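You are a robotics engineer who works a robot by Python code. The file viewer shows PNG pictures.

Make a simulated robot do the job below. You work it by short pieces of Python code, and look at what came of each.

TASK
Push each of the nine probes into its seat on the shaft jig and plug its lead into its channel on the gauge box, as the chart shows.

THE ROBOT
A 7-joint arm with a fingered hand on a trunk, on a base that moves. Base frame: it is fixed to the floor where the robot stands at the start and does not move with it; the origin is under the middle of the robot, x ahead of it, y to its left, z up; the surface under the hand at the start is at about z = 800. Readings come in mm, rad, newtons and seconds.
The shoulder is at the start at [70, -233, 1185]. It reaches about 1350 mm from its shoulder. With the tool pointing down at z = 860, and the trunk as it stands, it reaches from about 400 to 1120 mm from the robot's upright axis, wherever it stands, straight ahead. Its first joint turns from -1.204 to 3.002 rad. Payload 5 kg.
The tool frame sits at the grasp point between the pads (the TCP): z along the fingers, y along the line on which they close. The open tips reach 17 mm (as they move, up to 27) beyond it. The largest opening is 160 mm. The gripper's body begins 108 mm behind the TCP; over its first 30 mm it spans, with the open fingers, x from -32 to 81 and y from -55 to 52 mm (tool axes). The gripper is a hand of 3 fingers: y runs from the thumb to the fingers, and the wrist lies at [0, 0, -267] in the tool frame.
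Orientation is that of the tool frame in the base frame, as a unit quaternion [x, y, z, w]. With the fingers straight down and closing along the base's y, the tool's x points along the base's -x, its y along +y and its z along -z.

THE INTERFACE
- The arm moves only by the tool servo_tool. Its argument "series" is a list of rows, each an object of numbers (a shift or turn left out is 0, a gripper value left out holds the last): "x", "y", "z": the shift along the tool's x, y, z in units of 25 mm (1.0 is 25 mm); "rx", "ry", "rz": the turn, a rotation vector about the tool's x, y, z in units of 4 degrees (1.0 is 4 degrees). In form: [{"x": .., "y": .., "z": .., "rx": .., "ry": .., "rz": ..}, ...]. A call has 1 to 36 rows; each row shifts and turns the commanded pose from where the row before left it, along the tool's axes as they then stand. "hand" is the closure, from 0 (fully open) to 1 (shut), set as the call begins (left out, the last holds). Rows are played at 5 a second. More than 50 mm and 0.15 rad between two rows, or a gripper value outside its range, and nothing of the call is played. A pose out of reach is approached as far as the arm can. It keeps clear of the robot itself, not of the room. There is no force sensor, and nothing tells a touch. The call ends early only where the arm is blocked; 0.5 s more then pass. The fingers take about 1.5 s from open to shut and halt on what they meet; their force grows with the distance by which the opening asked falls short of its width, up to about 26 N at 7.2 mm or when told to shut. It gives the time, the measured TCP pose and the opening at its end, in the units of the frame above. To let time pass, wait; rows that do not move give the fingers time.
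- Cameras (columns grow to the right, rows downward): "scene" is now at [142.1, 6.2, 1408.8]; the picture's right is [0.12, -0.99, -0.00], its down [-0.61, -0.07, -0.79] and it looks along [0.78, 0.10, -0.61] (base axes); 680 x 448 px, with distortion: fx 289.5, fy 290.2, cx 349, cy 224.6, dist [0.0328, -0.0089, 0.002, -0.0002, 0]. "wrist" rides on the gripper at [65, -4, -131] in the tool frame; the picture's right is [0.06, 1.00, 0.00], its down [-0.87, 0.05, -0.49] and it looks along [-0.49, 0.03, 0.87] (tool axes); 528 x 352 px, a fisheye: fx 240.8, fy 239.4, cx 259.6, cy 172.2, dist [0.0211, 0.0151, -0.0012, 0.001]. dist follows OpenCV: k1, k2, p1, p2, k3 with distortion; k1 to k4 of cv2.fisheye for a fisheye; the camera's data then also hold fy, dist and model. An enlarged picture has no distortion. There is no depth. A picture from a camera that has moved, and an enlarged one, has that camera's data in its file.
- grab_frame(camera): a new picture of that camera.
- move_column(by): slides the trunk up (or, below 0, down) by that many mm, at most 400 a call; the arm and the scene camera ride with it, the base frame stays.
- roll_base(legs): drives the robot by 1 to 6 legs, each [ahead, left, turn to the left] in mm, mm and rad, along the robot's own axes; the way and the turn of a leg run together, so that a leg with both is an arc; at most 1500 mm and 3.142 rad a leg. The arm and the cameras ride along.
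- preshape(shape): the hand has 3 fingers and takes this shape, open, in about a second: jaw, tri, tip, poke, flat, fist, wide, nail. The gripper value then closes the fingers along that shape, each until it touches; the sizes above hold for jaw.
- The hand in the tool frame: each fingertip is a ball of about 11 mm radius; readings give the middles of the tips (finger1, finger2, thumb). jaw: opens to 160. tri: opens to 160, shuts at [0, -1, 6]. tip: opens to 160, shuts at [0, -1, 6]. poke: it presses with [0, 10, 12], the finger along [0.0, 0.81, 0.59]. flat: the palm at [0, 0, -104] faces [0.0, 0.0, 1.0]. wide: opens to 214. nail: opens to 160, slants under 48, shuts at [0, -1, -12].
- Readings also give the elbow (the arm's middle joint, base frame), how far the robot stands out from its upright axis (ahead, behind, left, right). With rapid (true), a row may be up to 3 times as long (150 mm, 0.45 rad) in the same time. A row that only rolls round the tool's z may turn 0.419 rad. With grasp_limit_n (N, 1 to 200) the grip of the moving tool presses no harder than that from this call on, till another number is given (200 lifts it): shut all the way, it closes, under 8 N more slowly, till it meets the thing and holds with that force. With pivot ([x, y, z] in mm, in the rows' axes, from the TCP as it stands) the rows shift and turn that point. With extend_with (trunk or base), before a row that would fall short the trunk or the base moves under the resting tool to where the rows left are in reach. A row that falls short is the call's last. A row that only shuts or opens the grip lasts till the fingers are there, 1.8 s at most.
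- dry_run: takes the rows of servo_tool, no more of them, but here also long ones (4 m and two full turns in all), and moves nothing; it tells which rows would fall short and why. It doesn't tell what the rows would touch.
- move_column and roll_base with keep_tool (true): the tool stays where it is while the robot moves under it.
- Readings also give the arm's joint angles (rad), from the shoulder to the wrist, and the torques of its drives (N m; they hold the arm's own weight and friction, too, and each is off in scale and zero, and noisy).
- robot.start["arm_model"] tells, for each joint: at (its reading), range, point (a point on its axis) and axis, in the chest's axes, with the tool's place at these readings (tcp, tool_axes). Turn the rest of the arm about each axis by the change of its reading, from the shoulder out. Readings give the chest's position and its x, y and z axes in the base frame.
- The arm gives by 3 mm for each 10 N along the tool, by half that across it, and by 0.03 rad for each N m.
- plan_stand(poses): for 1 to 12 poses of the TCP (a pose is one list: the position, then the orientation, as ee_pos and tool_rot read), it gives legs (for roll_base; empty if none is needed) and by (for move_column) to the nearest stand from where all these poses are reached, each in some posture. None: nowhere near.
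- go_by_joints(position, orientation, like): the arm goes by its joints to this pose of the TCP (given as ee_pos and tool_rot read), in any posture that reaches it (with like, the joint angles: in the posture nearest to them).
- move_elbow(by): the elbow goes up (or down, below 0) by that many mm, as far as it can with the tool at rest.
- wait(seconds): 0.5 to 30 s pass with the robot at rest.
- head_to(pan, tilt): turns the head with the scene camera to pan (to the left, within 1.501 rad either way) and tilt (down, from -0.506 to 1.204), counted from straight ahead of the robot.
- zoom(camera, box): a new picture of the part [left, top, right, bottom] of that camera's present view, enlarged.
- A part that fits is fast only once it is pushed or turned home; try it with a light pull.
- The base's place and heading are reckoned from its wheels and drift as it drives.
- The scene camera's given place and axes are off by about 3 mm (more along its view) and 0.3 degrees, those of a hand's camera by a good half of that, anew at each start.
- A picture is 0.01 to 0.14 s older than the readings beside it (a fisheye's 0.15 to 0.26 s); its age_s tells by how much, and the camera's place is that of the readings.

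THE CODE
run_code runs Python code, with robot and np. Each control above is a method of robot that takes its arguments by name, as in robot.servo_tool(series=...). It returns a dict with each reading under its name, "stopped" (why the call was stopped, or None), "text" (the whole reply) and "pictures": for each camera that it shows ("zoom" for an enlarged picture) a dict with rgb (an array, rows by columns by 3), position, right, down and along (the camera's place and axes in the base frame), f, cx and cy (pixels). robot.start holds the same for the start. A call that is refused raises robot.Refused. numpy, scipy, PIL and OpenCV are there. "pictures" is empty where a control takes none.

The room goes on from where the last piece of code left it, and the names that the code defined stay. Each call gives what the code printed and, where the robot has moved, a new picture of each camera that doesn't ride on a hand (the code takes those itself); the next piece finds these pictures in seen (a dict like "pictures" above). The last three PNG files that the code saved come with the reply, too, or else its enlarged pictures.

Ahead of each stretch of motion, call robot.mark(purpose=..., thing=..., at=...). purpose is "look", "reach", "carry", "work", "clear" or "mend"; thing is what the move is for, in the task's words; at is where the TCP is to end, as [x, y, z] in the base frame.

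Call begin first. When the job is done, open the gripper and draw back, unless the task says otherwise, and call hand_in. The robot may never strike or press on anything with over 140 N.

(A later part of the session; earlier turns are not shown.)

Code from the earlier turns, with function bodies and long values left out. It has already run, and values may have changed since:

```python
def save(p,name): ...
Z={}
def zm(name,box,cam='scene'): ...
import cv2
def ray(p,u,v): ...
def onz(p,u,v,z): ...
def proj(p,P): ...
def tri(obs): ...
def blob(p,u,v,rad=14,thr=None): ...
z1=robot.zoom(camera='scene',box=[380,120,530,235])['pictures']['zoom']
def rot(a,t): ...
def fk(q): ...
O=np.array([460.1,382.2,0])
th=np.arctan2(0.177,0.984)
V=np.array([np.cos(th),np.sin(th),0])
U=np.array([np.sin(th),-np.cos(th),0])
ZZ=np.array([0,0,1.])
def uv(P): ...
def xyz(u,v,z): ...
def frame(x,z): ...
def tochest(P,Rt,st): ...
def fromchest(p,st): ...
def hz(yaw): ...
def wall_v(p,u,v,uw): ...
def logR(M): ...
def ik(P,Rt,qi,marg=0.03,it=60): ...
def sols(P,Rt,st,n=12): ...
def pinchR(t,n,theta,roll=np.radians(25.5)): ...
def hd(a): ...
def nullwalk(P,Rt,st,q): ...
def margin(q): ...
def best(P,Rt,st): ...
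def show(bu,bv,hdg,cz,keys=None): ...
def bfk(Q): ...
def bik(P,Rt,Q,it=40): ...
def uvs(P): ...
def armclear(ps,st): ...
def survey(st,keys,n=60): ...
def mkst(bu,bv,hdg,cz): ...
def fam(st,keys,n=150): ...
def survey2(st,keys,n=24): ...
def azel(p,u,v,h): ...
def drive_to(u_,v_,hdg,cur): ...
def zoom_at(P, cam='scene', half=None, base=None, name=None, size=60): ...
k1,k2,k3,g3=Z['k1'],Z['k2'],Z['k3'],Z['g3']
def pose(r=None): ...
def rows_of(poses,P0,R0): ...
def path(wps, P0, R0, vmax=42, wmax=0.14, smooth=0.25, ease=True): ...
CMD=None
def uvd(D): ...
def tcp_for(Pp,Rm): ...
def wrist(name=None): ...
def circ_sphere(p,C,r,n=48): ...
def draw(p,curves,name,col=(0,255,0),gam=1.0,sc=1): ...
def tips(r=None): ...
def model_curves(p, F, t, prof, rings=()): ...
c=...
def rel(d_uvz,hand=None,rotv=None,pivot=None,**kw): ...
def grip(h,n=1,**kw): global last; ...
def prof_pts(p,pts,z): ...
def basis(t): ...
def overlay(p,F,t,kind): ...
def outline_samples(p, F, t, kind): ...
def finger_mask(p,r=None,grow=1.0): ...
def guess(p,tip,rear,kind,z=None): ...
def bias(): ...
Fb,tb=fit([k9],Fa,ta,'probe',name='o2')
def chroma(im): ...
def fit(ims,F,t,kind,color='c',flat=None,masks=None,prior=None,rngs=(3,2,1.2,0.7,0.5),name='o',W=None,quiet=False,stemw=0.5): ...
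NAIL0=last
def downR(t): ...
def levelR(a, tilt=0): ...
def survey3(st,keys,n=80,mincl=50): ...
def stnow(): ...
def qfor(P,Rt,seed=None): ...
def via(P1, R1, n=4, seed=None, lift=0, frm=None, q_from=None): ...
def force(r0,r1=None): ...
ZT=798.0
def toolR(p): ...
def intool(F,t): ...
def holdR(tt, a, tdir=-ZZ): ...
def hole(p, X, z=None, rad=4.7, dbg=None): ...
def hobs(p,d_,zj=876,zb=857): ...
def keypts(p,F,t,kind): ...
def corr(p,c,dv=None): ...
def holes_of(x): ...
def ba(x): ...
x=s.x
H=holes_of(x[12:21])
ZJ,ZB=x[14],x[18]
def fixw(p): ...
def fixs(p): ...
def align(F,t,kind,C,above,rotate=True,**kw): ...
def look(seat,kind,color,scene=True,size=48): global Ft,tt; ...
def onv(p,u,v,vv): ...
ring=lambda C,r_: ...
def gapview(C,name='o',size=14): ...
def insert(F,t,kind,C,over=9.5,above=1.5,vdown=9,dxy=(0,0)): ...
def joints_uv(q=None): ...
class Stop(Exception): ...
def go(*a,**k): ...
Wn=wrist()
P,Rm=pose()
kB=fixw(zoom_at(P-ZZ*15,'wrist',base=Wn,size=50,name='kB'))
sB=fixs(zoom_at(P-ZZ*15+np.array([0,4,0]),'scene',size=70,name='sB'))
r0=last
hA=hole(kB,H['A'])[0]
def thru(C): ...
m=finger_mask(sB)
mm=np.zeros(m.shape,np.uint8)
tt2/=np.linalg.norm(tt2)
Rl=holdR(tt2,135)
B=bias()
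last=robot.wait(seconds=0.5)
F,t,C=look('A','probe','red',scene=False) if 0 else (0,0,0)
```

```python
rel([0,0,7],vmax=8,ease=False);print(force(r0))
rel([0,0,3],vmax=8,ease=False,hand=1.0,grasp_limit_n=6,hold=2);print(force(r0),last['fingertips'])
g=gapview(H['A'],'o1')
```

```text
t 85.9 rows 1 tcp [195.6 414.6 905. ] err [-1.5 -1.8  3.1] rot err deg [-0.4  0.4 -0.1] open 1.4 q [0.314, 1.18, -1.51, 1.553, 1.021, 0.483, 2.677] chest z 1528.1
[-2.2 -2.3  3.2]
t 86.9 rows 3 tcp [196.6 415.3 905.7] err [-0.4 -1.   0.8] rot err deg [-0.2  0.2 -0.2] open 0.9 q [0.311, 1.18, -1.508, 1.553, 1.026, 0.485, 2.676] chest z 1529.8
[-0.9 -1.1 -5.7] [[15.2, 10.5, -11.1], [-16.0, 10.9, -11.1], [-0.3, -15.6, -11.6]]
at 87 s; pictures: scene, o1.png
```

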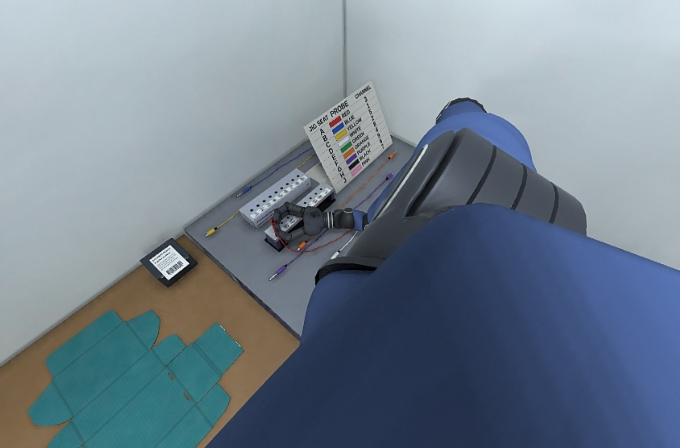

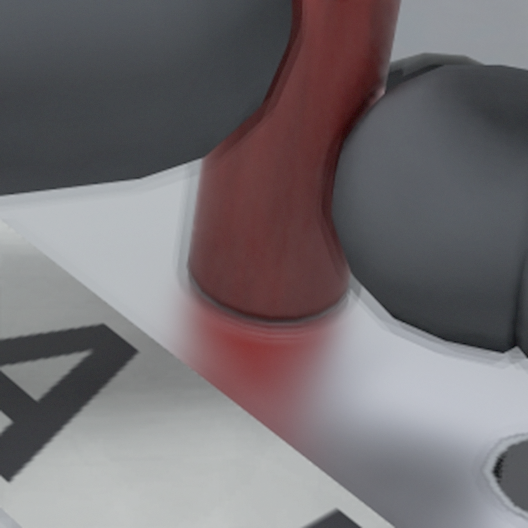

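```python
P0,R0=CMD
robot.mark(purpose='clear',thing='red probe',at=(P0-hd(135)*50+ZZ*90).round().tolist())
grip(0.80,grasp_limit_n=24)
go([(P0-hd(135)*42+ZZ*2,R0),(P0-hd(135)*52+ZZ*95,R0)],vmax=22,hold=1)
Wn=wrist('w');zm('arm',[215,150,385,290])
tg={}
for s_,u_,v_,z_ in [('B',229,412,906),('J',441,410,906)]:
    for a_ in (120,135): tg[s_+str(a_)]=(xyz(u_,v_,z_),levelR(a_,-3))
for k_,(u_,v_,a_) in dict(white=(255,210,180),green=(170,35,180),purple=(150,308,180),pink=(680,75,0),orange=(840,335,0),yel=(680,625,0),blue=(200,660,180),blue2=(285,672,225)).items(): tg[k_]=(xyz(u_,v_,801),downR(hd(a_)))
keys=list(tg);print(keys)
for cz in (1400,1530):
  for bu,bv in ((200,-260),(300,-260),(400,-260),(300,-350)):
    for hdg in (25,10,-5):
        o=survey3(mkst(bu,bv,hdg,cz),keys,60,mincl=55)
        print(cz,'%4d %4d %3d'%(bu,bv,hdg),' '.join('%5.2f'%o[k][0] if o[k][0]>-9 else '  -- ' for k in keys))
```

```text
t 88.3 open 30.5 [[14.9, 26.8, -11.0], [-14.8, 27.2, -11.4], [-0.1, -28.8, -13.7]] tcp [195.2 414.9 906. ] tq [15.58, 33.22, 10.52, 6.74, 3.1, 0.6, 0.47] None
t 90.3 rows 9 tcp [ 233.5  377.4 1000.2] err [-0.3 -2.2  0.3] rot err deg [-0.3  0.2 -0.3] open 30.4 q [0.286, 1.372, -1.501, 1.763, 1.037, 0.471, 2.66] chest z 1531.1
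['B120', 'B135', 'J120', 'J135', 'white', 'green', 'purple', 'pink', 'orange', 'yel', 'blue', 'blue2']
1400  200 -260  25  0.38  0.44  0.40  0.42  0.15  0.02  0.38 -1.57 -1.21  0.44  0.40  0.44
1400  200 -260  10 -0.29  0.51  0.50  0.56  0.25  0.11  0.40 -0.14 -1.19  0.42  0.44  0.43
1400  200 -260  -5 -0.20  0.59  0.56  0.65  0.36  0.19  0.39 -0.10 -0.05  0.42  0.36  0.42
1400  300 -260  25 -0.28  0.43  0.38  0.17  0.23  0.15  0.42 -0.01 -1.43  0.44  0.44  0.44
1400  300 -260  10 -0.17  0.50  0.43  0.52  0.33  0.25  0.42 -0.03 -0.25  0.43  0.42  0.43
1400  300 -260  -5 -0.11  0.59  0.51  0.60  0.40  0.19  0.35 -0.05 -0.06  0.43  0.21  0.31
1400  400 -260  25 -0.15 -0.24  0.36  0.42  0.34  0.31  0.40   --    --   0.40  0.40  0.39
1400  400 -260  10 -0.05 -0.17  0.42  0.49  0.41  0.24  0.41 -0.55 -1.48  0.37  0.40  0.38
1400  400 -260  -5 -0.01 -0.15 -0.23  0.57  0.33  0.10  0.21 -0.02 -0.09  0.35  0.01  0.13
1400  300 -350  25 -0.18  0.55  0.49  0.57  0.36  0.23  0.42 -0.12 -0.51  0.44  0.40  0.42
1400  300 -350  10 -0.09  0.64  0.56  0.63  0.42  0.33  0.41 -0.13 -0.11  0.40  0.37  0.39
1400  300 -350  -5 -0.08  0.74  0.65  0.75  0.43  0.28  0.35 -0.15 -0.00  0.38  0.06  0.12
1530  200 -260  25  0.66  0.70  0.57  0.49  0.37  0.27  0.49  0.36  0.86  0.62  0.52  0.54
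1530  200 -260  10  0.72  0.75  0.74  0.79  0.44  0.32  0.46 -0.00  0.20  0.53  0.48  0.50
1530  200 -260  -5  0.80  0.83  0.80  0.90  0.39  0.29  0.44  0.16  0.22  0.47  0.29  0.38
1530  300 -260  25  0.68  0.71  0.65  0.59  0.44  0.34  0.47 -0.37 -1.59  0.58  0.51  0.50
1530  300 -260  10  0.75  0.77  0.71  0.77  0.41  0.33  0.45  0.20  0.05  0.53  0.45  0.45
1530  300 -260  -5  0.84  0.86  0.78  0.85  0.38  0.22  0.36  0.19  0.13  0.50  0.14  0.22
1530  400 -260  25  0.74  0.75  0.65  0.64  0.43  0.34  0.45  0.22 -1.76  0.57  0.43  0.50
1530  400 -260  10  0.77  0.83  0.70  0.74  0.40  0.28  0.41  0.13  0.12  0.53  0.31  0.44
1530  400 -260  -5  0.69  0.81  0.78  0.82  0.35  0.17  0.23  0.24  0.16  0.47 -0.04  0.07
1530  300 -350  25  0.78  0.81  0.69  0.73  0.46  0.39  0.49  0.02 -1.19  0.57  0.50  0.48
1530  300 -350  10  0.86  0.89  0.81  0.89  0.42  0.36  0.43  0.04 -0.02  0.51  0.18  0.31
1530  300 -350  -5  0.81  0.84  0.90  0.95  0.39  0.29  0.35  0.19  0.20  0.22   --    --
at 90 s; pictures: scene, w.png, arm.png
```

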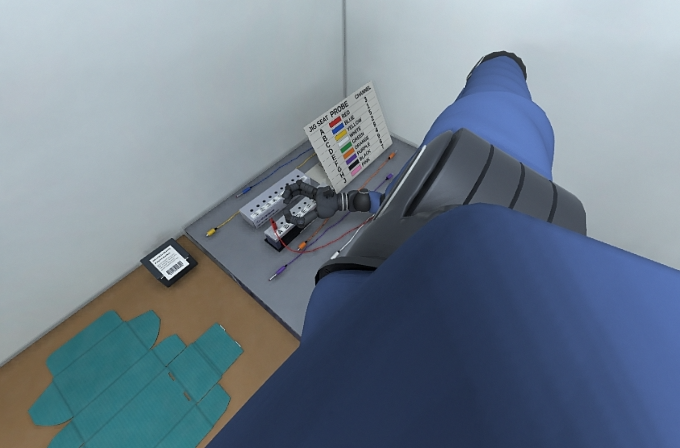

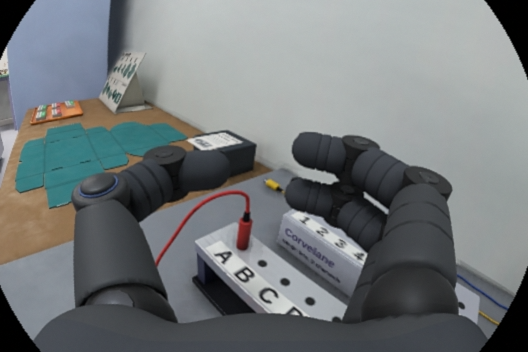

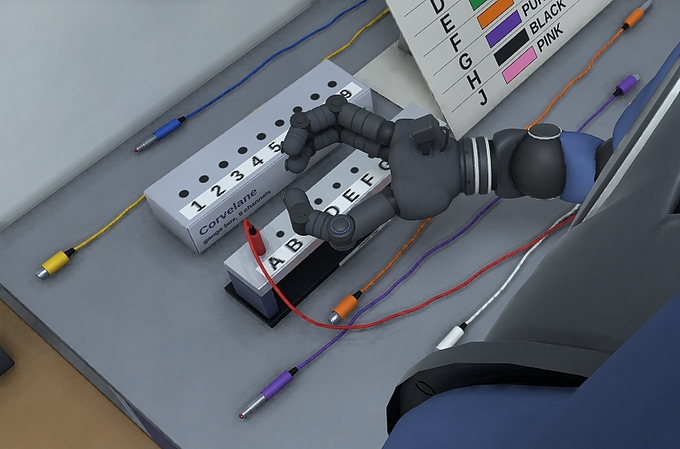

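```python
def intoolplane(p,u,v,r,xp):
    P,Rm=pose(r);o,dd=ray(p,u,v);o2,d2=Rm.T@(o-P),Rm.T@dd;return o2+d2*(xp-o2[0])/d2[0]
n2=fixs(Z['n2'])
for nm,u,v,xp in [('th ball',375,287,0),('th nail front',338,303,0),('th nail rear',358,326,0),('th hub',441,344,11),('th hub edge',441,381,11),('th mid',556,300,15),('th base',601,122,12),('f1 ball',258,212,15),('f1 hub',195,145,25),('f1 hub edge',162,145,25),('f1 mid',216,12,26),('f1 mid edge',180,12,26)]:
    print(nm,intoolplane(n2,u,v,NAIL0,xp))
print(NAIL0['fingertips']);print('objs',x[23:35].reshape(4,3))
sp=fixs(zoom_at(xyz(300,380,960),'scene',size=170,name='s'))
k3f=fixw(k3);print('table edge',uv(onz(k3f,260,308,ZT)),uv(onz(k3f,260,320,ZT)),uv(onz(k3f,20,316,ZT)),'box back',uv(onz(k3f,260,160,ZB)))
k1f=fixw(k1);print('box top',[uv(onz(k1f,u,v,ZB)) for u,v in [(470,256),(466,335),(98,338),(78,260)]],'jig top',[uv(onz(k1f,u,v,ZJ)) for u,v in [(503,100),(498,177),(33,197),(10,120)]])
```

```text
th ball [  0.  -20.2 -12.1]
th nail front [  0.  -15.1   0.2]
th nail rear [  0.  -24.4   1.3]
th hub [ 11.  -46.7 -18.5]
th hub edge [ 11.  -54.3  -9.5]
th mid [ 15.  -62.8 -56.1]
th base [  12.   -36.9 -105.9]
f1 ball [ 15.   20.6 -11.6]
f1 hub [ 25.   47.  -18.8]
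f1 hub edge [ 25.   54.4 -11.5]
f1 mid [ 26.   67.9 -55.2]
f1 mid edge [ 26.   75.9 -47.4]
[[14.9, 22.6, -12.0], [-14.6, 21.7, -11.0], [-0.3, -23.6, -12.5]]
objs [[ 87.1 183.6 178.6]
 [ 91.4 189.2 162.8]
 [150.2  35.1 182.6]
 [265.  704.8 176.1]]
table edge [286.5 736.6 798. ] [286.9 743.4 798. ] [379.1 736.  798. ] box back [276.5 594.7 857.2]
box top [array([176.4, 515.4, 857.2]), array([177.2, 597.9, 857.2]), array([477.2, 584.3, 857.2]), array([471.7, 502.2, 857.2])] jig top [array([163. , 376.3, 875.4]), array([163.2, 433.3, 875.4]), array([476.8, 431.2, 875.4]), array([473.7, 372. , 875.4])]
at 90 s; pictures: s.png
```

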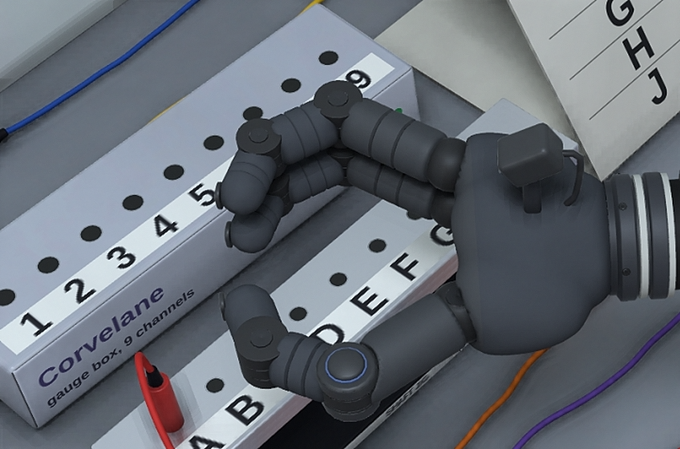

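```python
def digits(op=None,shape='nail',ft=None):
    # spheres (x,y,z,r) of the hand in the tool frame
    S_=[];ft=ft if ft is not None else [[15,op/2+10.5,-12],[-15,op/2+10.5,-12],[0,-op/2-11.5,-12.5]]
    for f,sg,rr in zip(ft,(1,1,-1),((10,11,12,13),(10,11,12,13),(11.5,12,15,16))):
        f=np.array(f,float);sl=np.radians(np.interp(f[2],[-12,5.5],[76,np.interp(abs(f[1]),[25,91],[33,0])]))
        hub=f+27*np.array([0,sg*np.sin(sl),-np.cos(sl)]);base=np.array([f[0],sg*37,-106.]);d_=hub-base;D=np.linalg.norm(d_);a_=(58**2-41.5**2+D*D)/(2*D);h_=np.sqrt(max(0,58**2-a_*a_))
        e_=d_/D;n_=np.array([0,e_[2],-e_[1]])*sg;mid=base+a_*e_+h_*n_;ch=list(zip([f,hub,mid,base],rr))
        for (A,ra),(B,rb) in zip(ch,ch[1:]):
            for w in np.linspace(0,1,6): S_.append(np.r_[A*(1-w)+B*w,ra*(1-w)+rb*w])
    return np.array(S_)
BODY=np.array([[0,y_,z_,34] for y_ in (-21,0,20) for z_ in (-135,-150)]+[[65,-4,-131,19],[50,-4,-140,15],[0,0,-190,36],[0,0,-220,40],[0,0,-267,50]],float)
def handS(P,Rm,**k):
    S_=np.r_[digits(**k),BODY];return np.c_[P+S_[:,:3]@Rm.T,S_[:,3]]
def sightgap(cam,X,S_):
    d_=cam-X;d_/=np.linalg.norm(d_);w=S_[:,:3]-X;l=np.clip(w@d_,0,None);return (np.linalg.norm(w-np.outer(l,d_),axis=1)-S_[:,3]).min()
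for bu in (200,280,360):
    cam=xyz(bu-15,-265+115,1730);row=[]
    for seat in 'BEJ':
        for a_ in (120,127,135):
            Rl=holdR(tt2,a_);P=H[seat]+ZZ*38-Rl@np.array([-30,-1.3,-5.6]);S_=handS(P,Rl,op=4)
            row.append('%s%d %.0f/%.0f'%(seat,a_,sightgap(cam,H[seat]+ZZ*8,S_),sightgap(cam,H[seat],S_)))
    print(bu,row)
np.set_printoptions(precision=2)
for st_ in (mkst(220,-265,22,1530),mkst(280,-265,22,1530)):
  for k_ in ('pink','orange','yel'):
    p_,Rc=tochest(*tg[k_],st_)
    for seed in ([1.0,1.5,-1.9,1.9,-.9,0,2.8],[0.3,1.5,-1.2,1.9,-.9,0,2.8]):
        q_,e_=ik(p_,Rc,np.array(seed),it=150);print(k_,q_,round(e_,1),uv(fromchest(fk(q_)[2][3],st_)).round())
np.set_printoptions(precision=1)
```

```text
200 ['B120 8/11', 'B127 5/7', 'B135 0/1', 'E120 4/6', 'E127 0/0', 'E135 -5/-5', 'J120 -2/-4', 'J127 -6/-8', 'J135 -10/-9']
280 ['B120 11/14', 'B127 8/11', 'B135 5/7', 'E120 7/10', 'E127 4/6', 'E135 -0/1', 'J120 2/2', 'J127 -2/-3', 'J135 -7/-7']
360 ['B120 14/17', 'B127 12/15', 'B135 8/12', 'E120 10/14', 'E127 8/11', 'E135 4/6', 'J120 6/8', 'J127 2/3', 'J135 -2/-2']
pink [ 0.79  1.62 -2.14  2.18 -0.27 -0.55  2.07] 0.0 [ 936.   87. 1517.]
pink [ 0.06  1.61 -1.44  2.18 -0.23 -0.55  2.08] 0.0 [ 930.  103. 1520.]
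orange [ 0.98  1.6  -1.94  1.66 -0.61 -0.06  1.99] 0.0 [ 928.  107. 1510.]
orange [ 0.26  1.6  -1.25  1.67 -0.59 -0.05  2.  ] 0.0 [ 925.  114. 1515.]
yel [ 1.13  1.14 -1.79  1.18 -0.93  0.06  2.03] 0.0 [ 780.  295. 1413.]
yel [ 0.69  1.11 -1.04  1.12 -1.17 -0.19  1.83] 0.0 [ 790.  251. 1331.]
pink [ 0.79  1.54 -2.11  2.23 -0.33 -0.66  2.18] 0.0 [ 981.  118. 1484.]
pink [ 0.09  1.54 -1.39  2.23 -0.35 -0.66  2.17] 0.0 [ 986.  108. 1481.]
orange [ 0.99  1.57 -1.93  1.75 -0.65 -0.14  2.06] 0.0 [ 982.  121. 1501.]
orange [ 0.29  1.57 -1.22  1.75 -0.65 -0.14  2.06] 0.0 [ 982.  119. 1500.]
yel [ 1.14  1.1  -1.77  1.23 -0.96  0.    2.11] 0.0 [ 823.  307. 1407.]
yel [ 0.7   1.07 -1.02  1.18 -1.2  -0.25  1.91] 0.0 [ 834.  260. 1318.]
at 90 s; pictures: none, as the robot has not moved
```

```python
Sf=fixs(robot.grab_frame(camera='scene')['pictures']['scene'])
ch=fixs(zm('ch',[295,70,405,200]))
robot.mark(purpose='reach',thing='blue probe',at=xyz(290,680,810).round().tolist())
cur=last['robot x, y, heading']
mid=xyz(-30,-305,0);leg1=drive_to(-30,-305,12,cur);leg2=drive_to(105,-302,15,[mid[0],mid[1],th+np.radians(12)]);print(leg1,leg2)
Pb=pose()
last=robot.roll_base(legs=[leg1,leg2],keep_tool=True);print(last['text'])
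print(uv(last['ee_pos']),uv(last['robot x, y, heading'][:2]+[0]),uv(last['elbow']))
last=robot.head_to(pan=-0.62,tilt=0.92);CMD=None
```

```text
[-68.98963642414472, -116.51020779592395, 0.05141432195757056] [-28.60128141559734, -131.98535171756933, 0.05235987755982985]
clock: 96.5
ee_pos: [875.6, 218.9, 1001.2]
tool_rot: [0.6, 0.343, 0.652, -0.313]
opening: 30.4
shape: nail
fingertips: [[14.9, 26.8, -11.0], [-14.8, 27.2, -11.4], [-0.1, -28.8, -13.7]]
joint angles: [0.367, 1.166, -1.508, 1.951, 0.934, 0.143, 2.354]
joint torques: [16.08, 27.42, 11.04, 10.66, 2.73, 1.25, 0.47]
elbow: [647.6, -374.2, 1292.1]
trunk travel left (down, up): [-920.0, 20.0]
robot x, y, heading: [187.3, 217.9, 0.444]
stands out: [650.0, 280.0, 280.0, 829.0]
chest position: [191.5, 212.3, 1529.6]
chest axes: [[0.9026, 0.4306, -0.0022], [-0.4306, 0.9025, 0.0057], [0.0044, -0.0042, 1.0]]
head pan, tilt: [-1.051, 0.951]
[ 234.3  380.  1001.2] [ 113.4 -297.6    0. ] [ 777.6   50.6 1292.1]
at 98 s; pictures: scene, ch.png
```

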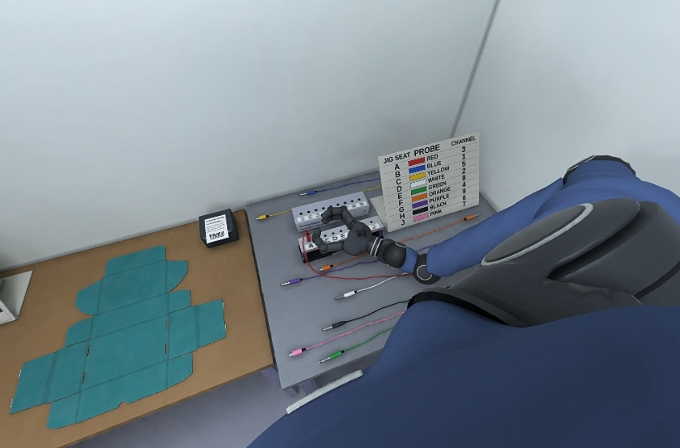

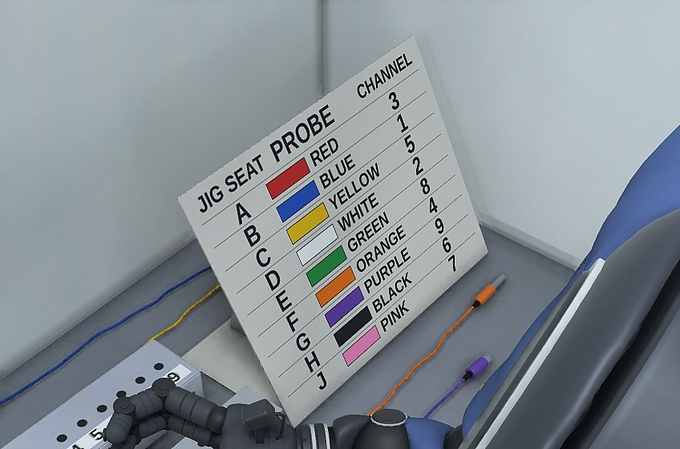

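```python
HUV={k_:uv(v_) for k_,v_ in H.items()}
def register(p,names,d0=(0,0),name='o'):
    global O,U,V,th,H
    A=[];Bm=[];cs=[]
    for c_ in names:
        C,r_,q_=hole(p,H[c_]+d0[0]*U+d0[1]*V,rad=4.7 if c_.isalpha() else 5.8)
        if q_>0.55: A.append(H[c_][:2]);Bm.append(C[:2]);cs.append(proj(p,ring(C,r_)))
    A=np.array(A);Bm=np.array(Bm);ca,cb=A.mean(0),Bm.mean(0);M=(A-ca).T@(Bm-cb);an=np.arctan2(M[0,1]-M[1,0],M[0,0]+M[1,1]);R2=rot(ZZ,an)[:2,:2]
    print('n',len(A),'shift',uvd(np.r_[cb-ca,0]),'turn %.2f'%np.degrees(an),'resid',np.abs((A-ca)@R2.T+cb-Bm).max().round(2))
    O=np.r_[R2@(O[:2]-ca)+cb,0];th+=an;V=np.array([np.cos(th),np.sin(th),0]);U=np.array([np.sin(th),-np.cos(th),0]);H={k_:xyz(*v_) for k_,v_ in HUV.items()}
    if name: draw(p,cs,name)
ch_uv=[uv(onz(ch,u,v,ZT)) for u,v in [(297,423),(488,252)]];print('chart foot',ch_uv)
def onchart(p,u,v,slope=0.306):
    o,dd=ray(p,u,v);o=uv(o);dd=uvd(dd);s_=(ch_uv[0][1]+slope*(o[2]-ZT)-o[1])/(dd[1]-slope*dd[2]);return o+dd*s_
def onu(p,u,v,uu):
    o,dd=ray(p,u,v);return uv(o+dd*(uu-uv(o)[0])/(dd@U))
print('chart top',onu(ch,179,197,ch_uv[0][0]),onu(ch,414,36,ch_uv[1][0]),onchart(ch,179,197))
sp=fixs(zoom_at(xyz(320,520,860),'scene',size=220,name='s'))
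print([(c_,proj(sp,H[c_])[0].round()) for c_ in '159BJ'])
```

```text
chart foot [array([520.6, 392.9, 798. ]), array([936.9, 387.1, 798. ])]
chart top [ 520.6  548.5 1055.6] [ 936.9  537.1 1060.1] [ 469.   489.1 1112.5]
[('1', array([145., 236.])), ('5', array([325., 192.])), ('9', array([499., 150.])), ('B', array([242., 384.])), ('J', array([572., 287.]))]
at 98 s; pictures: s.png
```

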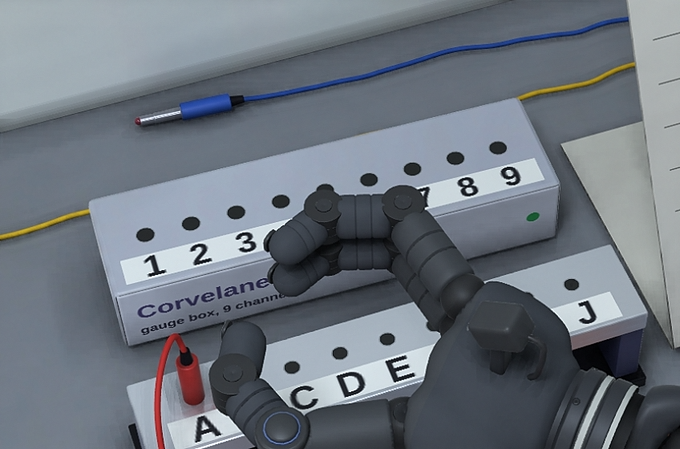

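```python
print([tri([(fixs(z1),)+a1,(ch,)+a2]) and (uv(tri([(fixs(z1),)+a1,(ch,)+a2])[0]),tri([(fixs(z1),)+a1,(ch,)+a2])[1]) for a1,a2 in [((96,54),(179,197)),((588,42),(414,36)),((100,410),(297,423)),((572,394),(488,252))]])
register(sp,'1234 6789CDEJ'.replace(' ',''),name=None)
c2=fixs(zm('ch',[365,125,495,240]))
Fb,tb=guess(sp,(135,123),(244,99),'probe');Fb,tb=fit([sp],Fb,tb,'probe','blue',flat=ZT+6.3,name=None)
print('wall edge',[uv(onz(sp,u,v,ZT)) for u,v in [(100,108),(300,64),(500,18)]],'box back',[uv(onz(sp,u,v,ZB)) for u,v in [(90,201),(518,99)]])
```

```text
[(array([ 514.1,  541.1, 1062.4]), [0.21, 0.21]), (array([ 938.4,  537.4, 1060.9]), [1.47, 1.47]), (array([513.8, 387.5, 804. ]), [2.62, 2.62]), (array([941.5, 389.4, 794.6]), [0.51, 0.51])]
Traceback (most recent call last):
  File "code77", line 3, in <module>
    register(sp,'1234 6789CDEJ'.replace(' ',''),name=None)
    ~~~~~~~~^^^^^^^^^^^^^^^^^^^^^^^^^^^^^^^^^^^^^^^^^^^^^^
  File "code76", line 8, in register
    if q_>0.55: A.append(H[c_][:2]);Bm.append(C[:2]);cs.append(proj(p,ring(C,r_)))
                                                                      ~~~~^^^^^^
  File "code57", line 4, in <lambda>
    a_=np.linspace(0,2*np.pi,50);ring=lambda C,r_:C+r_*np.stack([np.cos(a_),np.sin(a_),0*a_],1)
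                                                       ~~~~~~~~^^^^^^^^^^^^^^^^^^^^^^^^^^^^^^^^
numpy.exceptions.AxisError: axis 1 is out of bounds for array of dimension 1
at 98 s; pictures: none, as the robot has not moved
```

```python
def ring(C,r_):
    an=np.linspace(0,2*np.pi,50);return C+r_*np.stack([np.cos(an),np.sin(an),0*an],1)
register(sp,'12346789CDEJ',name=None)
Fb,tb=guess(sp,(135,123),(244,99),'probe');Fb,tb=fit([sp],Fb,tb,'probe','blue',flat=ZT+6.3,name=None)
print('wall edge',[uv(onz(sp,u,v,ZT)) for u,v in [(100,108),(300,64),(500,18)]],'box back',[uv(onz(sp,u,v,ZB)) for u,v in [(90,201),(518,99)]])
VW,UW=741.0,983.0
def boxd(X,c,half,ang=0):
    D=X-np.array(c);ca,sa=np.cos(np.radians(ang)),np.sin(np.radians(ang));D=np.stack([D[:,0]*ca+D[:,1]*sa,-D[:,0]*sa+D[:,1]*ca,D[:,2]],1)
    q=np.abs(D)-np.array(half);return np.linalg.norm(np.maximum(q,0),axis=1)+np.minimum(q.max(1),0)
def scene_d(S_):
    X=uvs(S_[:,:3]);r_=S_[:,3];out={}
    out['table']=(np.hypot(np.maximum(0,-X[:,1]),np.maximum(0,X[:,2]-ZT))-r_).min();out['wall']=(VW-X[:,1]-r_).min();out['side']=(UW-X[:,0]-r_).min()
    out['box']=(boxd(X,(326,551,828),(151,42,29.5),-2.6)-r_).min();out['jig']=(boxd(X,(319,403,837),(157,30,38.5),-0.6)-r_).min()
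    e_=np.array([0,152,263.])/303.8;n_=np.array([0,-263,152.])/303.8;D=X-np.array([726,464.5,929.5]);Y=np.stack([D[:,0],D@e_,D@n_],1)
    out['chart']=(boxd(Y,(0,0,0),(213,152,3))-r_).min();out['black']=(boxd(X,(-103,597,830),(62,55,35))-r_).min()
    return out
def armS(q,st=None):
    st=st or stnow();ps=fromchest(fk(q)[2],st);S_=[]
    for (A,ra),(B,rb) in [((ps[1],85),(ps[3],65)),((ps[3],65),(ps[4],52)),((ps[4],52),(ps[5],50))]:
        for w in np.linspace(0,1,8): S_.append(np.r_[A*(1-w)+B*w,ra*(1-w)+rb*w])
    return np.array(S_)
def fmt(d_,lim=60): return {k_:round(float(v_)) for k_,v_ in d_.items() if v_<lim}
def ftips(op): 
    z_=np.interp(op,[30,50],[-12,5.5]);return [[15,op/2+10.5,z_],[-15,op/2+10.5,z_],[0,-op/2-11.5,z_]]
for op,psi,lean,tip_ in [(100,65,8,8),(100,75,10,8),(70,80,12,10),(100,60,6,8),(130,65,6,8),(70,70,12,12)]:
    Rm=rot(V,np.radians(tip_))@rot(U,np.radians(lean))@downR(hd(180-psi));T=np.array(ftips(op)[2]);P=xyz(296,723,ZT+13.5)-Rm@T
    S_=handS(P,Rm,ft=ftips(op));S2=S_.copy();S2[:,:3]-=42*V
    print(op,psi,lean,tip_,uvd(Rm[:,2]).round(2).tolist(),fmt(scene_d(S_)),fmt(scene_d(S2)),[uv(P+Rm@np.array(f)).round().tolist() for f in ftips(op)])
```

```text
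n 12 shift [0.4 1.8 0. ] turn 0.18 resid 0.21
fit F [265.1 704.6 804.3] t [-0.997, 0.071, 0.0] yaw 175.9 n [161] rms 0.19
wall edge [array([211.3, 735.2, 798. ]), array([362. , 725.9, 798. ]), array([519.8, 718.2, 798. ])] box back [array([179.5, 598.3, 857.2]), array([477. , 583.4, 857.2])]
100 65 8 8 [-0.14, 0.14, -0.98] {'table': 2, 'wall': 6, 'box': 37} {'table': 2, 'wall': 48, 'box': -4} [[192.0, 658.0, 817.0], [179.0, 685.0, 823.0], [296.0, 723.0, 812.0]]
100 75 10 8 [-0.14, 0.17, -0.98] {'table': 2, 'wall': 6, 'box': 56} {'table': 2, 'wall': 48, 'box': 15} [[182.0, 678.0, 819.0], [175.0, 706.0, 826.0], [296.0, 723.0, 812.0]]
70 80 12 10 [-0.17, 0.21, -0.96] {'table': 2, 'wall': 6} {'table': 2, 'wall': 48, 'box': 29} [[208.0, 693.0, 820.0], [204.0, 722.0, 827.0], [296.0, 723.0, 812.0]]
100 60 6 8 [-0.14, 0.1, -0.98] {'table': 2, 'wall': 4, 'box': 29} {'table': 2, 'wall': 46, 'box': -11} [[198.0, 649.0, 818.0], [183.0, 675.0, 822.0], [296.0, 723.0, 812.0]]
130 65 6 8 [-0.14, 0.1, -0.98] {'table': 2, 'wall': 6, 'box': 30} {'table': 2, 'wall': 48, 'box': -1} [[165.0, 646.0, 822.0], [153.0, 673.0, 826.0], [296.0, 723.0, 812.0]]
70 70 12 12 [-0.2, 0.21, -0.96] {'table': 2, 'wall': 6, 'box': 52} {'table': 2, 'wall': 48, 'box': 12} [[214.0, 678.0, 819.0], [206.0, 706.0, 827.0], [296.0, 723.0, 812.0]]
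at 98 s; pictures: none, as the robot has not moved
```

```python
sp=fixs(zoom_at(xyz(290,720,800),'scene',size=110))
draw(sp,[(proj(sp,[xyz(200,v_,ZT),xyz(380,v_,ZT)]),c_) for v_,c_ in ((730,(0,255,0)),(740,(255,0,0)))],'o',sc=2)
sp2=fixs(zoom_at(xyz(0,730,800),'scene',size=110))
draw(sp2,[(proj(sp2,[xyz(0,v_,ZT),xyz(80,v_,ZT)]),c_) for v_,c_ in ((730,(0,255,0)),(740,(255,0,0)))],'o2',sc=1)
Sf=fixs(seen['scene']);cn=fixs(zm('cn',[440,0,520,150]))
```

```text
at 98 s; pictures: o.png, o2.png, cn.png
```

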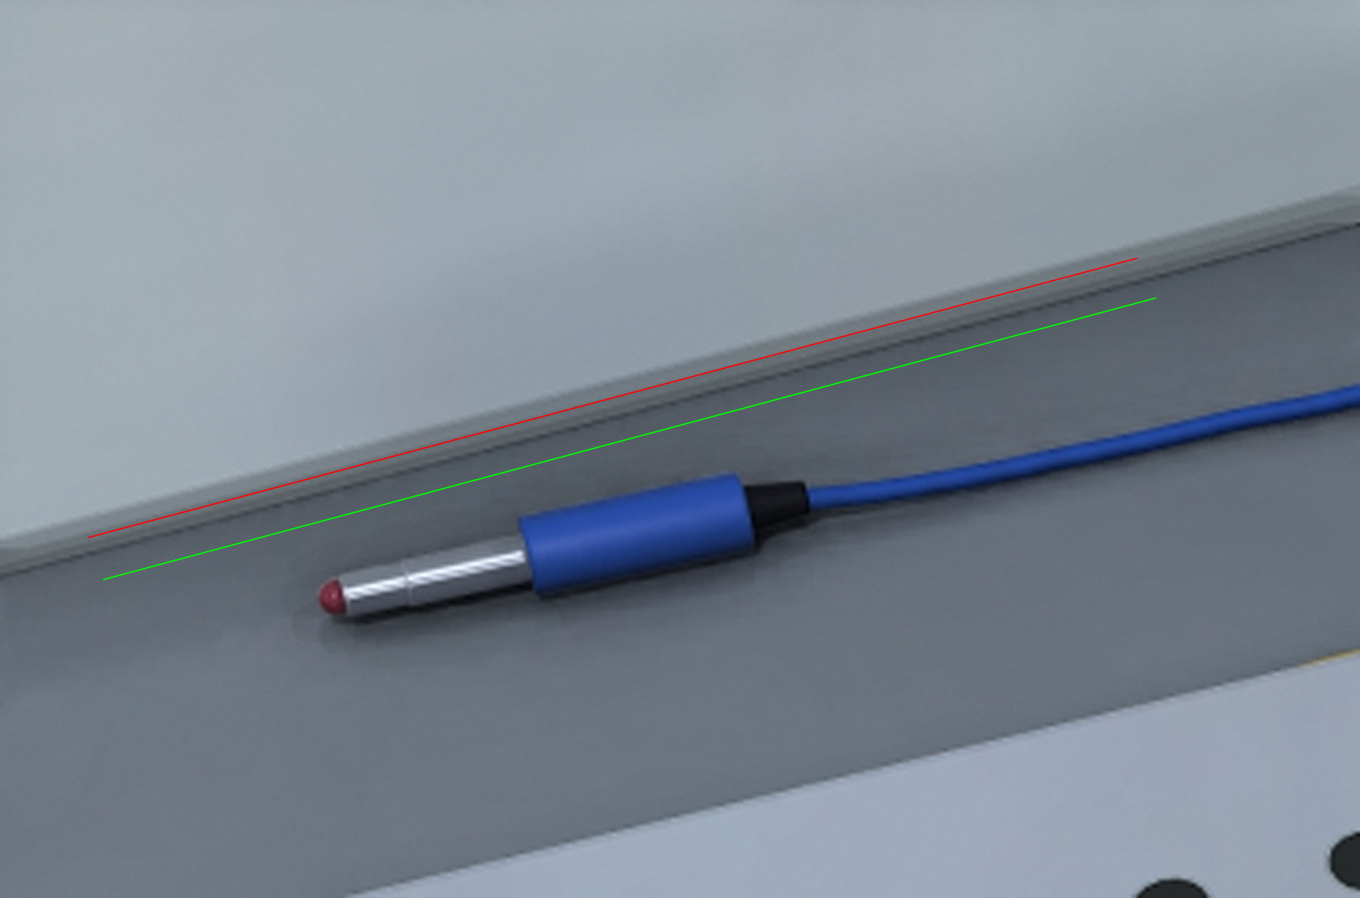

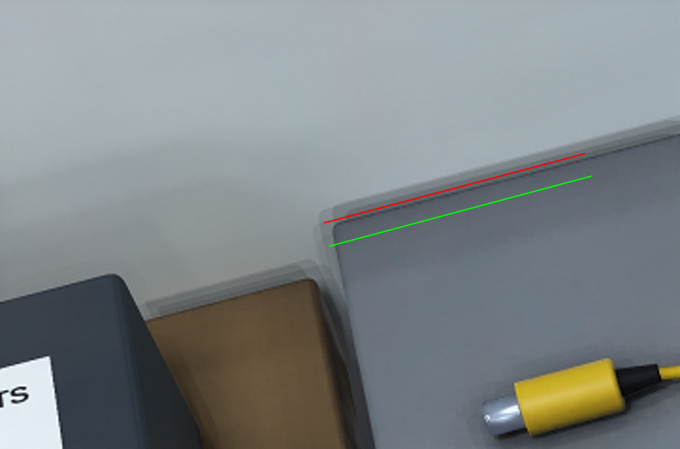

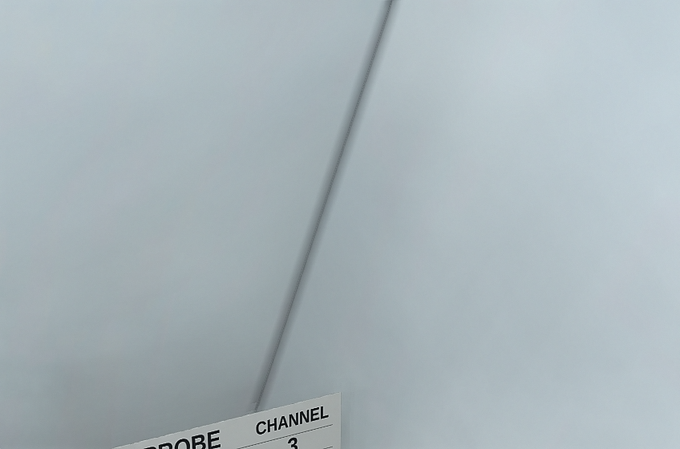

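```python
def hline(p,u,v):
    o,dd=ray(p,u,v);return uv(o)[:2],uvd(dd)[:2]/np.linalg.norm(dd[:2])
Ls=[hline(fixs(Z['cn']) if 0 else fixs(c),405,0),hline(fixs(c),262,448)] if isinstance(c,dict) else []
Ls+=[hline(fixs(robot.start['pictures']['scene']),545,0),hline(ch,324,5),hline(ch,324,85),hline(cn,390,2),hline(cn,256,408)]
A=sum(np.eye(2)-np.outer(d_,d_) for o,d_ in Ls);b_=sum((np.eye(2)-np.outer(d_,d_))@o for o,d_ in Ls);X=np.linalg.solve(A,b_);print(X,[round(float((X-o)[0]*d_[1]-(X-o)[1]*d_[0]),1) for o,d_ in Ls])
for o,d_ in Ls: print([round(float(o[1]+d_[1]*(uw-o[0])/d_[0])) for uw in (985,1000,1020)])
```

```text
[1000.6  735. ] [-3.4, -3.2, -2.0, 4.4, 4.1]
[703, 728, 760]
[718, 730, 747]
[720, 732, 748]
[725, 741, 762]
[724, 740, 762]
at 98 s; pictures: none, as the robot has not moved
```

```python
CMD=(pose()[0],pose()[1])
def check(wps,op=30,held=None,frm=None,q=None,lim=60):
    P0,R0=frm or CMD or pose();ps=path(wps,P0,R0);q=np.array(q if q is not None else last['joint angles'],float);best={};besta={};mm=9;st=stnow()
    for P,Rm in ps:
        S_=handS(P,Rm,ft=ftips(op))
        if held is not None: S_=np.r_[S_,[np.r_[P+Rm@(held[0]+held[1]*s_),5] for s_ in (0,15,30)]]
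        for k_,v_ in scene_d(S_).items(): best[k_]=min(best.get(k_,1e9),v_)
        p_,Rc=tochest(P,Rm,st);q,e_=ik(p_,Rc,q,marg=0.05);mm=min(mm,margin(q) if e_<1 else -e_)
        for k_,v_ in scene_d(armS(q)).items(): besta[k_]=min(besta.get(k_,1e9),v_)
    print('rows',len(ps),'hand',fmt(best,lim),'arm',fmt(besta,120),'joint margin %.2f'%mm,'q end',np.round(q,2).tolist(),'elbow',uv(fromchest(fk(q)[2][3],st)).round())
Rb=rot(V,np.radians(8))@rot(U,np.radians(10))@downR(hd(105));Tb=np.array(ftips(100)[2])
Pb=xyz(294,723,ZT+14)-Rb@Tb
P1=Pb-Rb[:,2]*34-V*3
wp,qb=via(Pb-Rb[:,2]*130-V*15,Rb,seed=[1.0,1.0,-1.6,1.4,-0.9,0,0.8],lift=25,n=4);wp.append((P1,Rb))
for P_,R_ in wp: print(uv(P_),uvd(R_[:,2]),uvd(R_[:,0]))
check(wp,op=100);go(wp,dry=True)
```

```text
[ 238.5  450.9 1007.1] [-0.8  0.5 -0.3] [-0.5 -0.4  0.8]
[ 243.5  523.5 1000.5] [-0.7  0.4 -0.6] [-0.6 -0.7  0.3]
[248.4 596.2 981.3] [-0.5  0.3 -0.8] [-0.3 -0.9 -0.1]
[253.4 668.8 949.7] [-0.1  0.2 -1. ] [ 0.2 -1.  -0.2]
[240.2 697.5 856.1] [-0.1  0.2 -1. ] [ 0.2 -1.  -0.2]
rows 24 hand {'table': 36, 'wall': 15, 'box': 55} arm {'wall': 40, 'chart': 108} joint margin 0.50 q end [1.3, 0.69, -1.82, 1.16, -0.88, -0.04, 0.49] elbow [ 524.  337. 1402.]
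dry 25 every row is in reach
fingertips at the last pose, as now bent (base frame): [[1164.0, 285.0, 867.0], [1191.0, 297.0, 873.0], [1201.0, 240.0, 867.0]]
at 98 s; pictures: scene
```

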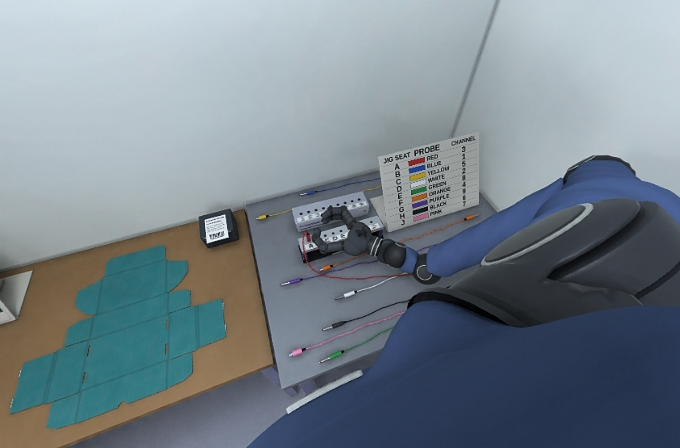

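```python
go(wp,hand=1-100/160,hold=1);print(last['fingertips'],[uv(x_) for x_ in tips()],uv(last['elbow']));r0=last
Wn=wrist('w');k=fixw(zoom_at(Fb-tb*10,'wrist',base=Wn,size=65,name='k'))
sp=fixs(zoom_at(xyz(270,700,830),'scene',size=130,name='s'))
```

```text
t 103.3 rows 26 tcp [241.8 695.7 858.5] err [ 1.6 -1.8  2.4] rot err deg [ 0.2 -0.1 -0. ] open 98.1 q [1.304, 0.71, -1.808, 1.185, -0.888, -0.061, 0.494] chest z 1529.6
[[15.4, 61.7, 6.4], [-14.6, 59.9, 7.1], [0.4, -61.4, 4.1]] [array([185.1, 666.5, 854.8]), array([179.7, 695.6, 860.1]), array([300.4, 711.6, 848.8])] [ 529.1  332.  1403.9]
at 103 s; pictures: scene, w.png, k.png, s.png
```

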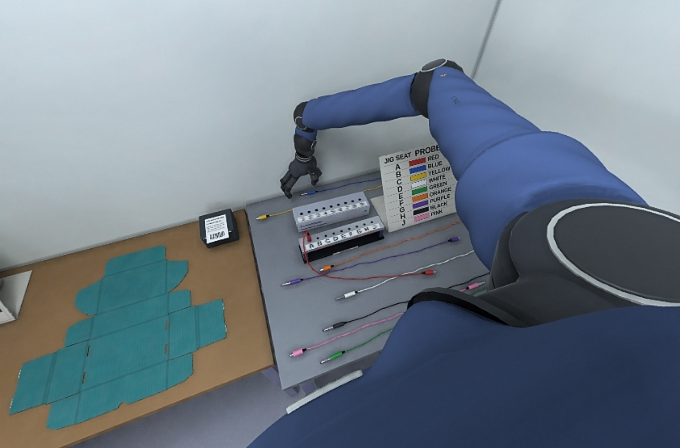

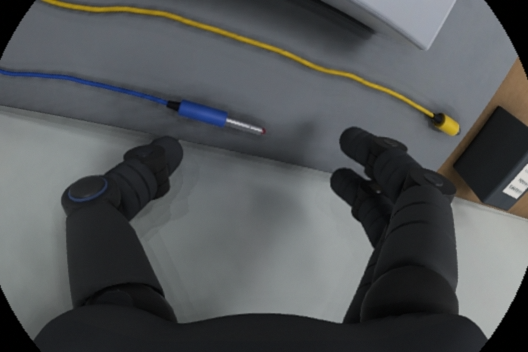

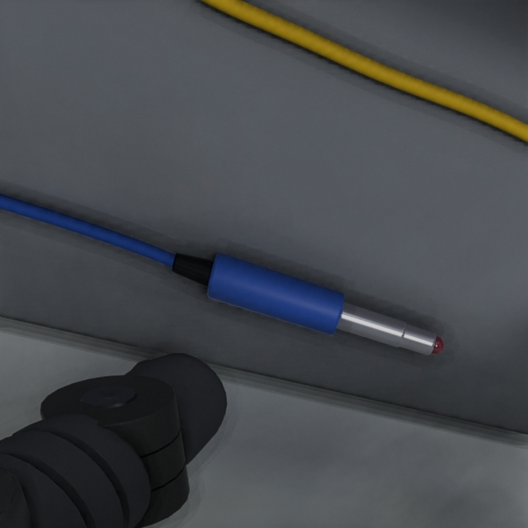

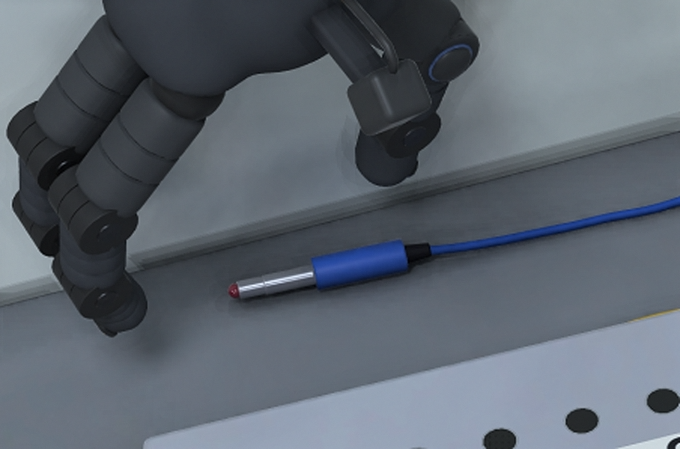

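```python
Fb,tb=fit([k],Fb,tb,'probe','blue',flat=ZT+6.3,name=None)
T0=tips()[2];goal=Fb-tb*29+V*20.5;goal[2]=ZT+13.2;print(uv(goal))
P0,R0=CMD;D=goal-T0
robot.mark(purpose='work',thing='blue probe, draw it off the wall',at=(pose()[0]+D-V*38).round().tolist())
go([(P0+D+ZZ*16,R0),(P0+D,R0)],vmax=12);print(force(r0),[uv(x_) for x_ in tips()])
rel([0,-36,0],vmax=10,hold=1);print(force(r0),[uv(x_) for x_ in tips()])
Wn=wrist();k=fixw(zoom_at(Fb-tb*10-V*20,'wrist',base=Wn,size=65,name='k'))
sp=fixs(zoom_at(xyz(270,680,820),'scene',size=130,name='s'))
```

```text
fit F [262.7 703.9 804.3] t [-0.997, 0.078, -0.0] yaw 175.5 n [224] rms 0.09
[291.6 722.1 811.2]
t 104.8 rows 5 tcp [233.1 707.7 823.2] err [ 1.7 -0.2  4.8] rot err deg [-0.5 -0.4 -0.1] open 100.1 q [1.265, 0.651, -1.812, 1.082, -0.86, -0.049, 0.464] chest z 1529.3
[ 1.1 -1.3  8.3] [array([176.4, 678.6, 818.7]), array([171.1, 707.7, 824. ]), array([292.9, 724. , 812.9])]
t 106.3 rows 6 tcp [231.9 673.7 822.3] err [0.5 1.8 3.9] rot err deg [-0.7 -0.8  0.1] open 100.8 q [1.262, 0.7, -1.819, 1.204, -0.848, -0.11, 0.508] chest z 1530.8
[1.1 3.6 7.6] [array([175.3, 644.4, 817.4]), array([169.8, 673.5, 822.9]), array([292.1, 690. , 813.4])]
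at 106 s; pictures: scene, k.png, s.png
```

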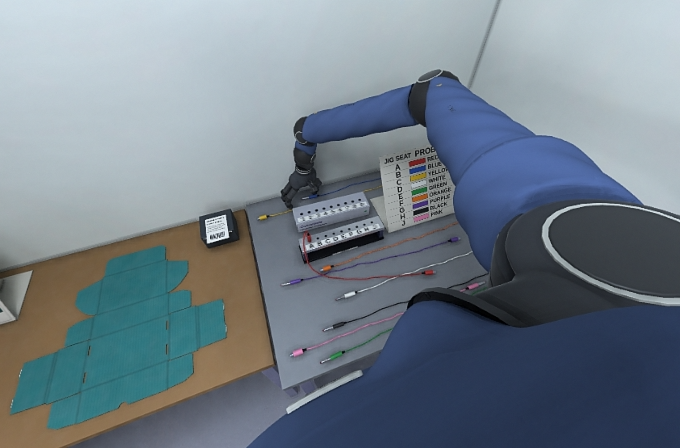

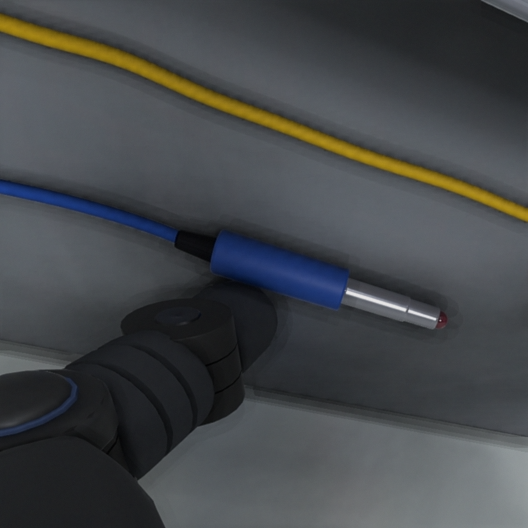

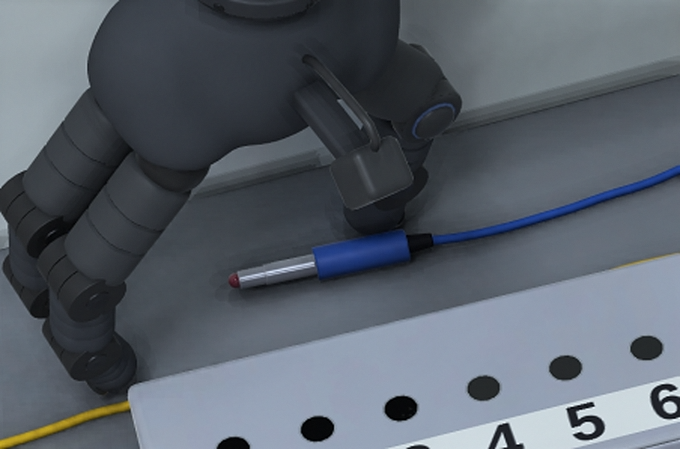

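```python
Fb,tb=fit([k],Fb-V*31,tb,'probe','blue',flat=ZT+6.3,rngs=(5,3,2,1.2,.7,.5),name=None)
robot.mark(purpose='reach',thing='blue probe',at=xyz(281,669,799).round().tolist())
Rd=downR(hd(136));B=np.array([1.2,-1.2,2.0])@np.array([U,V,ZZ])
G=Fb-tb*16;P1=G-V*3.3;P1[2]=828;print(uv(P1))
P0,R0=CMD
wp=[(P0+ZZ*18+V*2,R0),(P1+ZZ*8-B,Rd),(P1-B,Rd)]
check(wp,op=38);print(fmt(scene_d(handS(P1-ZZ*29,Rd,op=36))),fmt(scene_d(handS(P1-ZZ*29,Rd,op=20))));go(wp,dry=True)
```

```text
fit F [262.7 679.1 804.3] t [-0.996, 0.088, -0.0] yaw 174.9 n [228] rms 0.09
[278.6 674.4 828. ]
rows 7 hand {'table': 20, 'wall': 1, 'box': 14} arm {'wall': 15} joint margin 0.47 q end [1.35, 0.57, -2.02, 0.98, -0.99, 0.14, -0.04] elbow [ 460.  360. 1410.]
{'table': 2, 'wall': 1, 'box': 6} {'table': 2, 'wall': 4, 'box': 8}
dry 7 every row is in reach
fingertips at the last pose, as now bent (base frame): [[1117.0, 250.0, 819.0], [1135.0, 274.0, 820.0], [1229.0, 193.0, 822.0]]
at 106 s; pictures: scene
```

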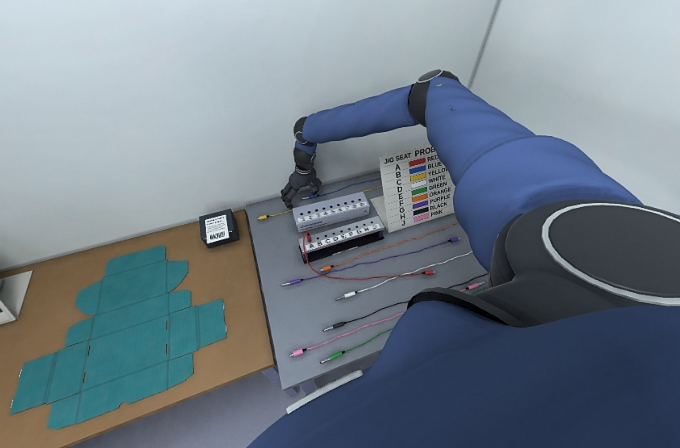

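```python
P1=P1-V*3.6
wp=[(P0-V*5+ZZ*1,R0),(P0-V*3+ZZ*18,R0),(P1+ZZ*8-B,Rd),(P1-B,Rd)]
rel([0,-4.2,1],ease=False,vmax=6)
go(wp[1:],hand=1-38/160,hold=2,vmax=25);r0=last;print(last['fingertips'])
Wn=wrist();k=fixw(zoom_at(Fb-tb*10-V*4,'wrist',base=Wn,size=65,name='k'))
Fb,tb=fit([k],Fb-V*4,tb,'probe','blue',flat=ZT+6.3,masks=[finger_mask(k)],rngs=(5,3,2,1.2,.7,.5),name=None);intool(Fb,tb)
sp=fixs(zoom_at(xyz(270,680,830),'scene',size=130,name='s'))
```

```text
t 107.0 rows 1 tcp [230.7 671.3 824. ] err [-0.7  3.6  4.6] rot err deg [-0.5 -0.5  0.1] open 100.6 q [1.262, 0.707, -1.815, 1.22, -0.85, -0.115, 0.513] chest z 1530.7
t 109.0 rows 9 tcp [278.9 672.7 826.7] err [1.4 0.7 0.7] rot err deg [-0.1 -0.2 -0.2] open 38.3 q [1.367, 0.593, -2.018, 1.031, -0.997, 0.117, -0.019] chest z 1529.9
[[15.6, 29.3, -11.6], [-15.1, 29.8, -11.7], [0.3, -31.1, -12.7]]
fit F [260.  668.6 804.3] t [-0.999, 0.041, -0.0] yaw 177.7 n [171] rms 0.10
in tool: F [-10.6  16.2  22.3] t [-0.745, 0.667, -0.003] roll 41.9 tilt -0.2 dist [('43.5', 's 10.7'), ('34.7', 's -12.5'), ('44.9', 's 39.6')]
at 109 s; pictures: scene, k.png, s.png
```

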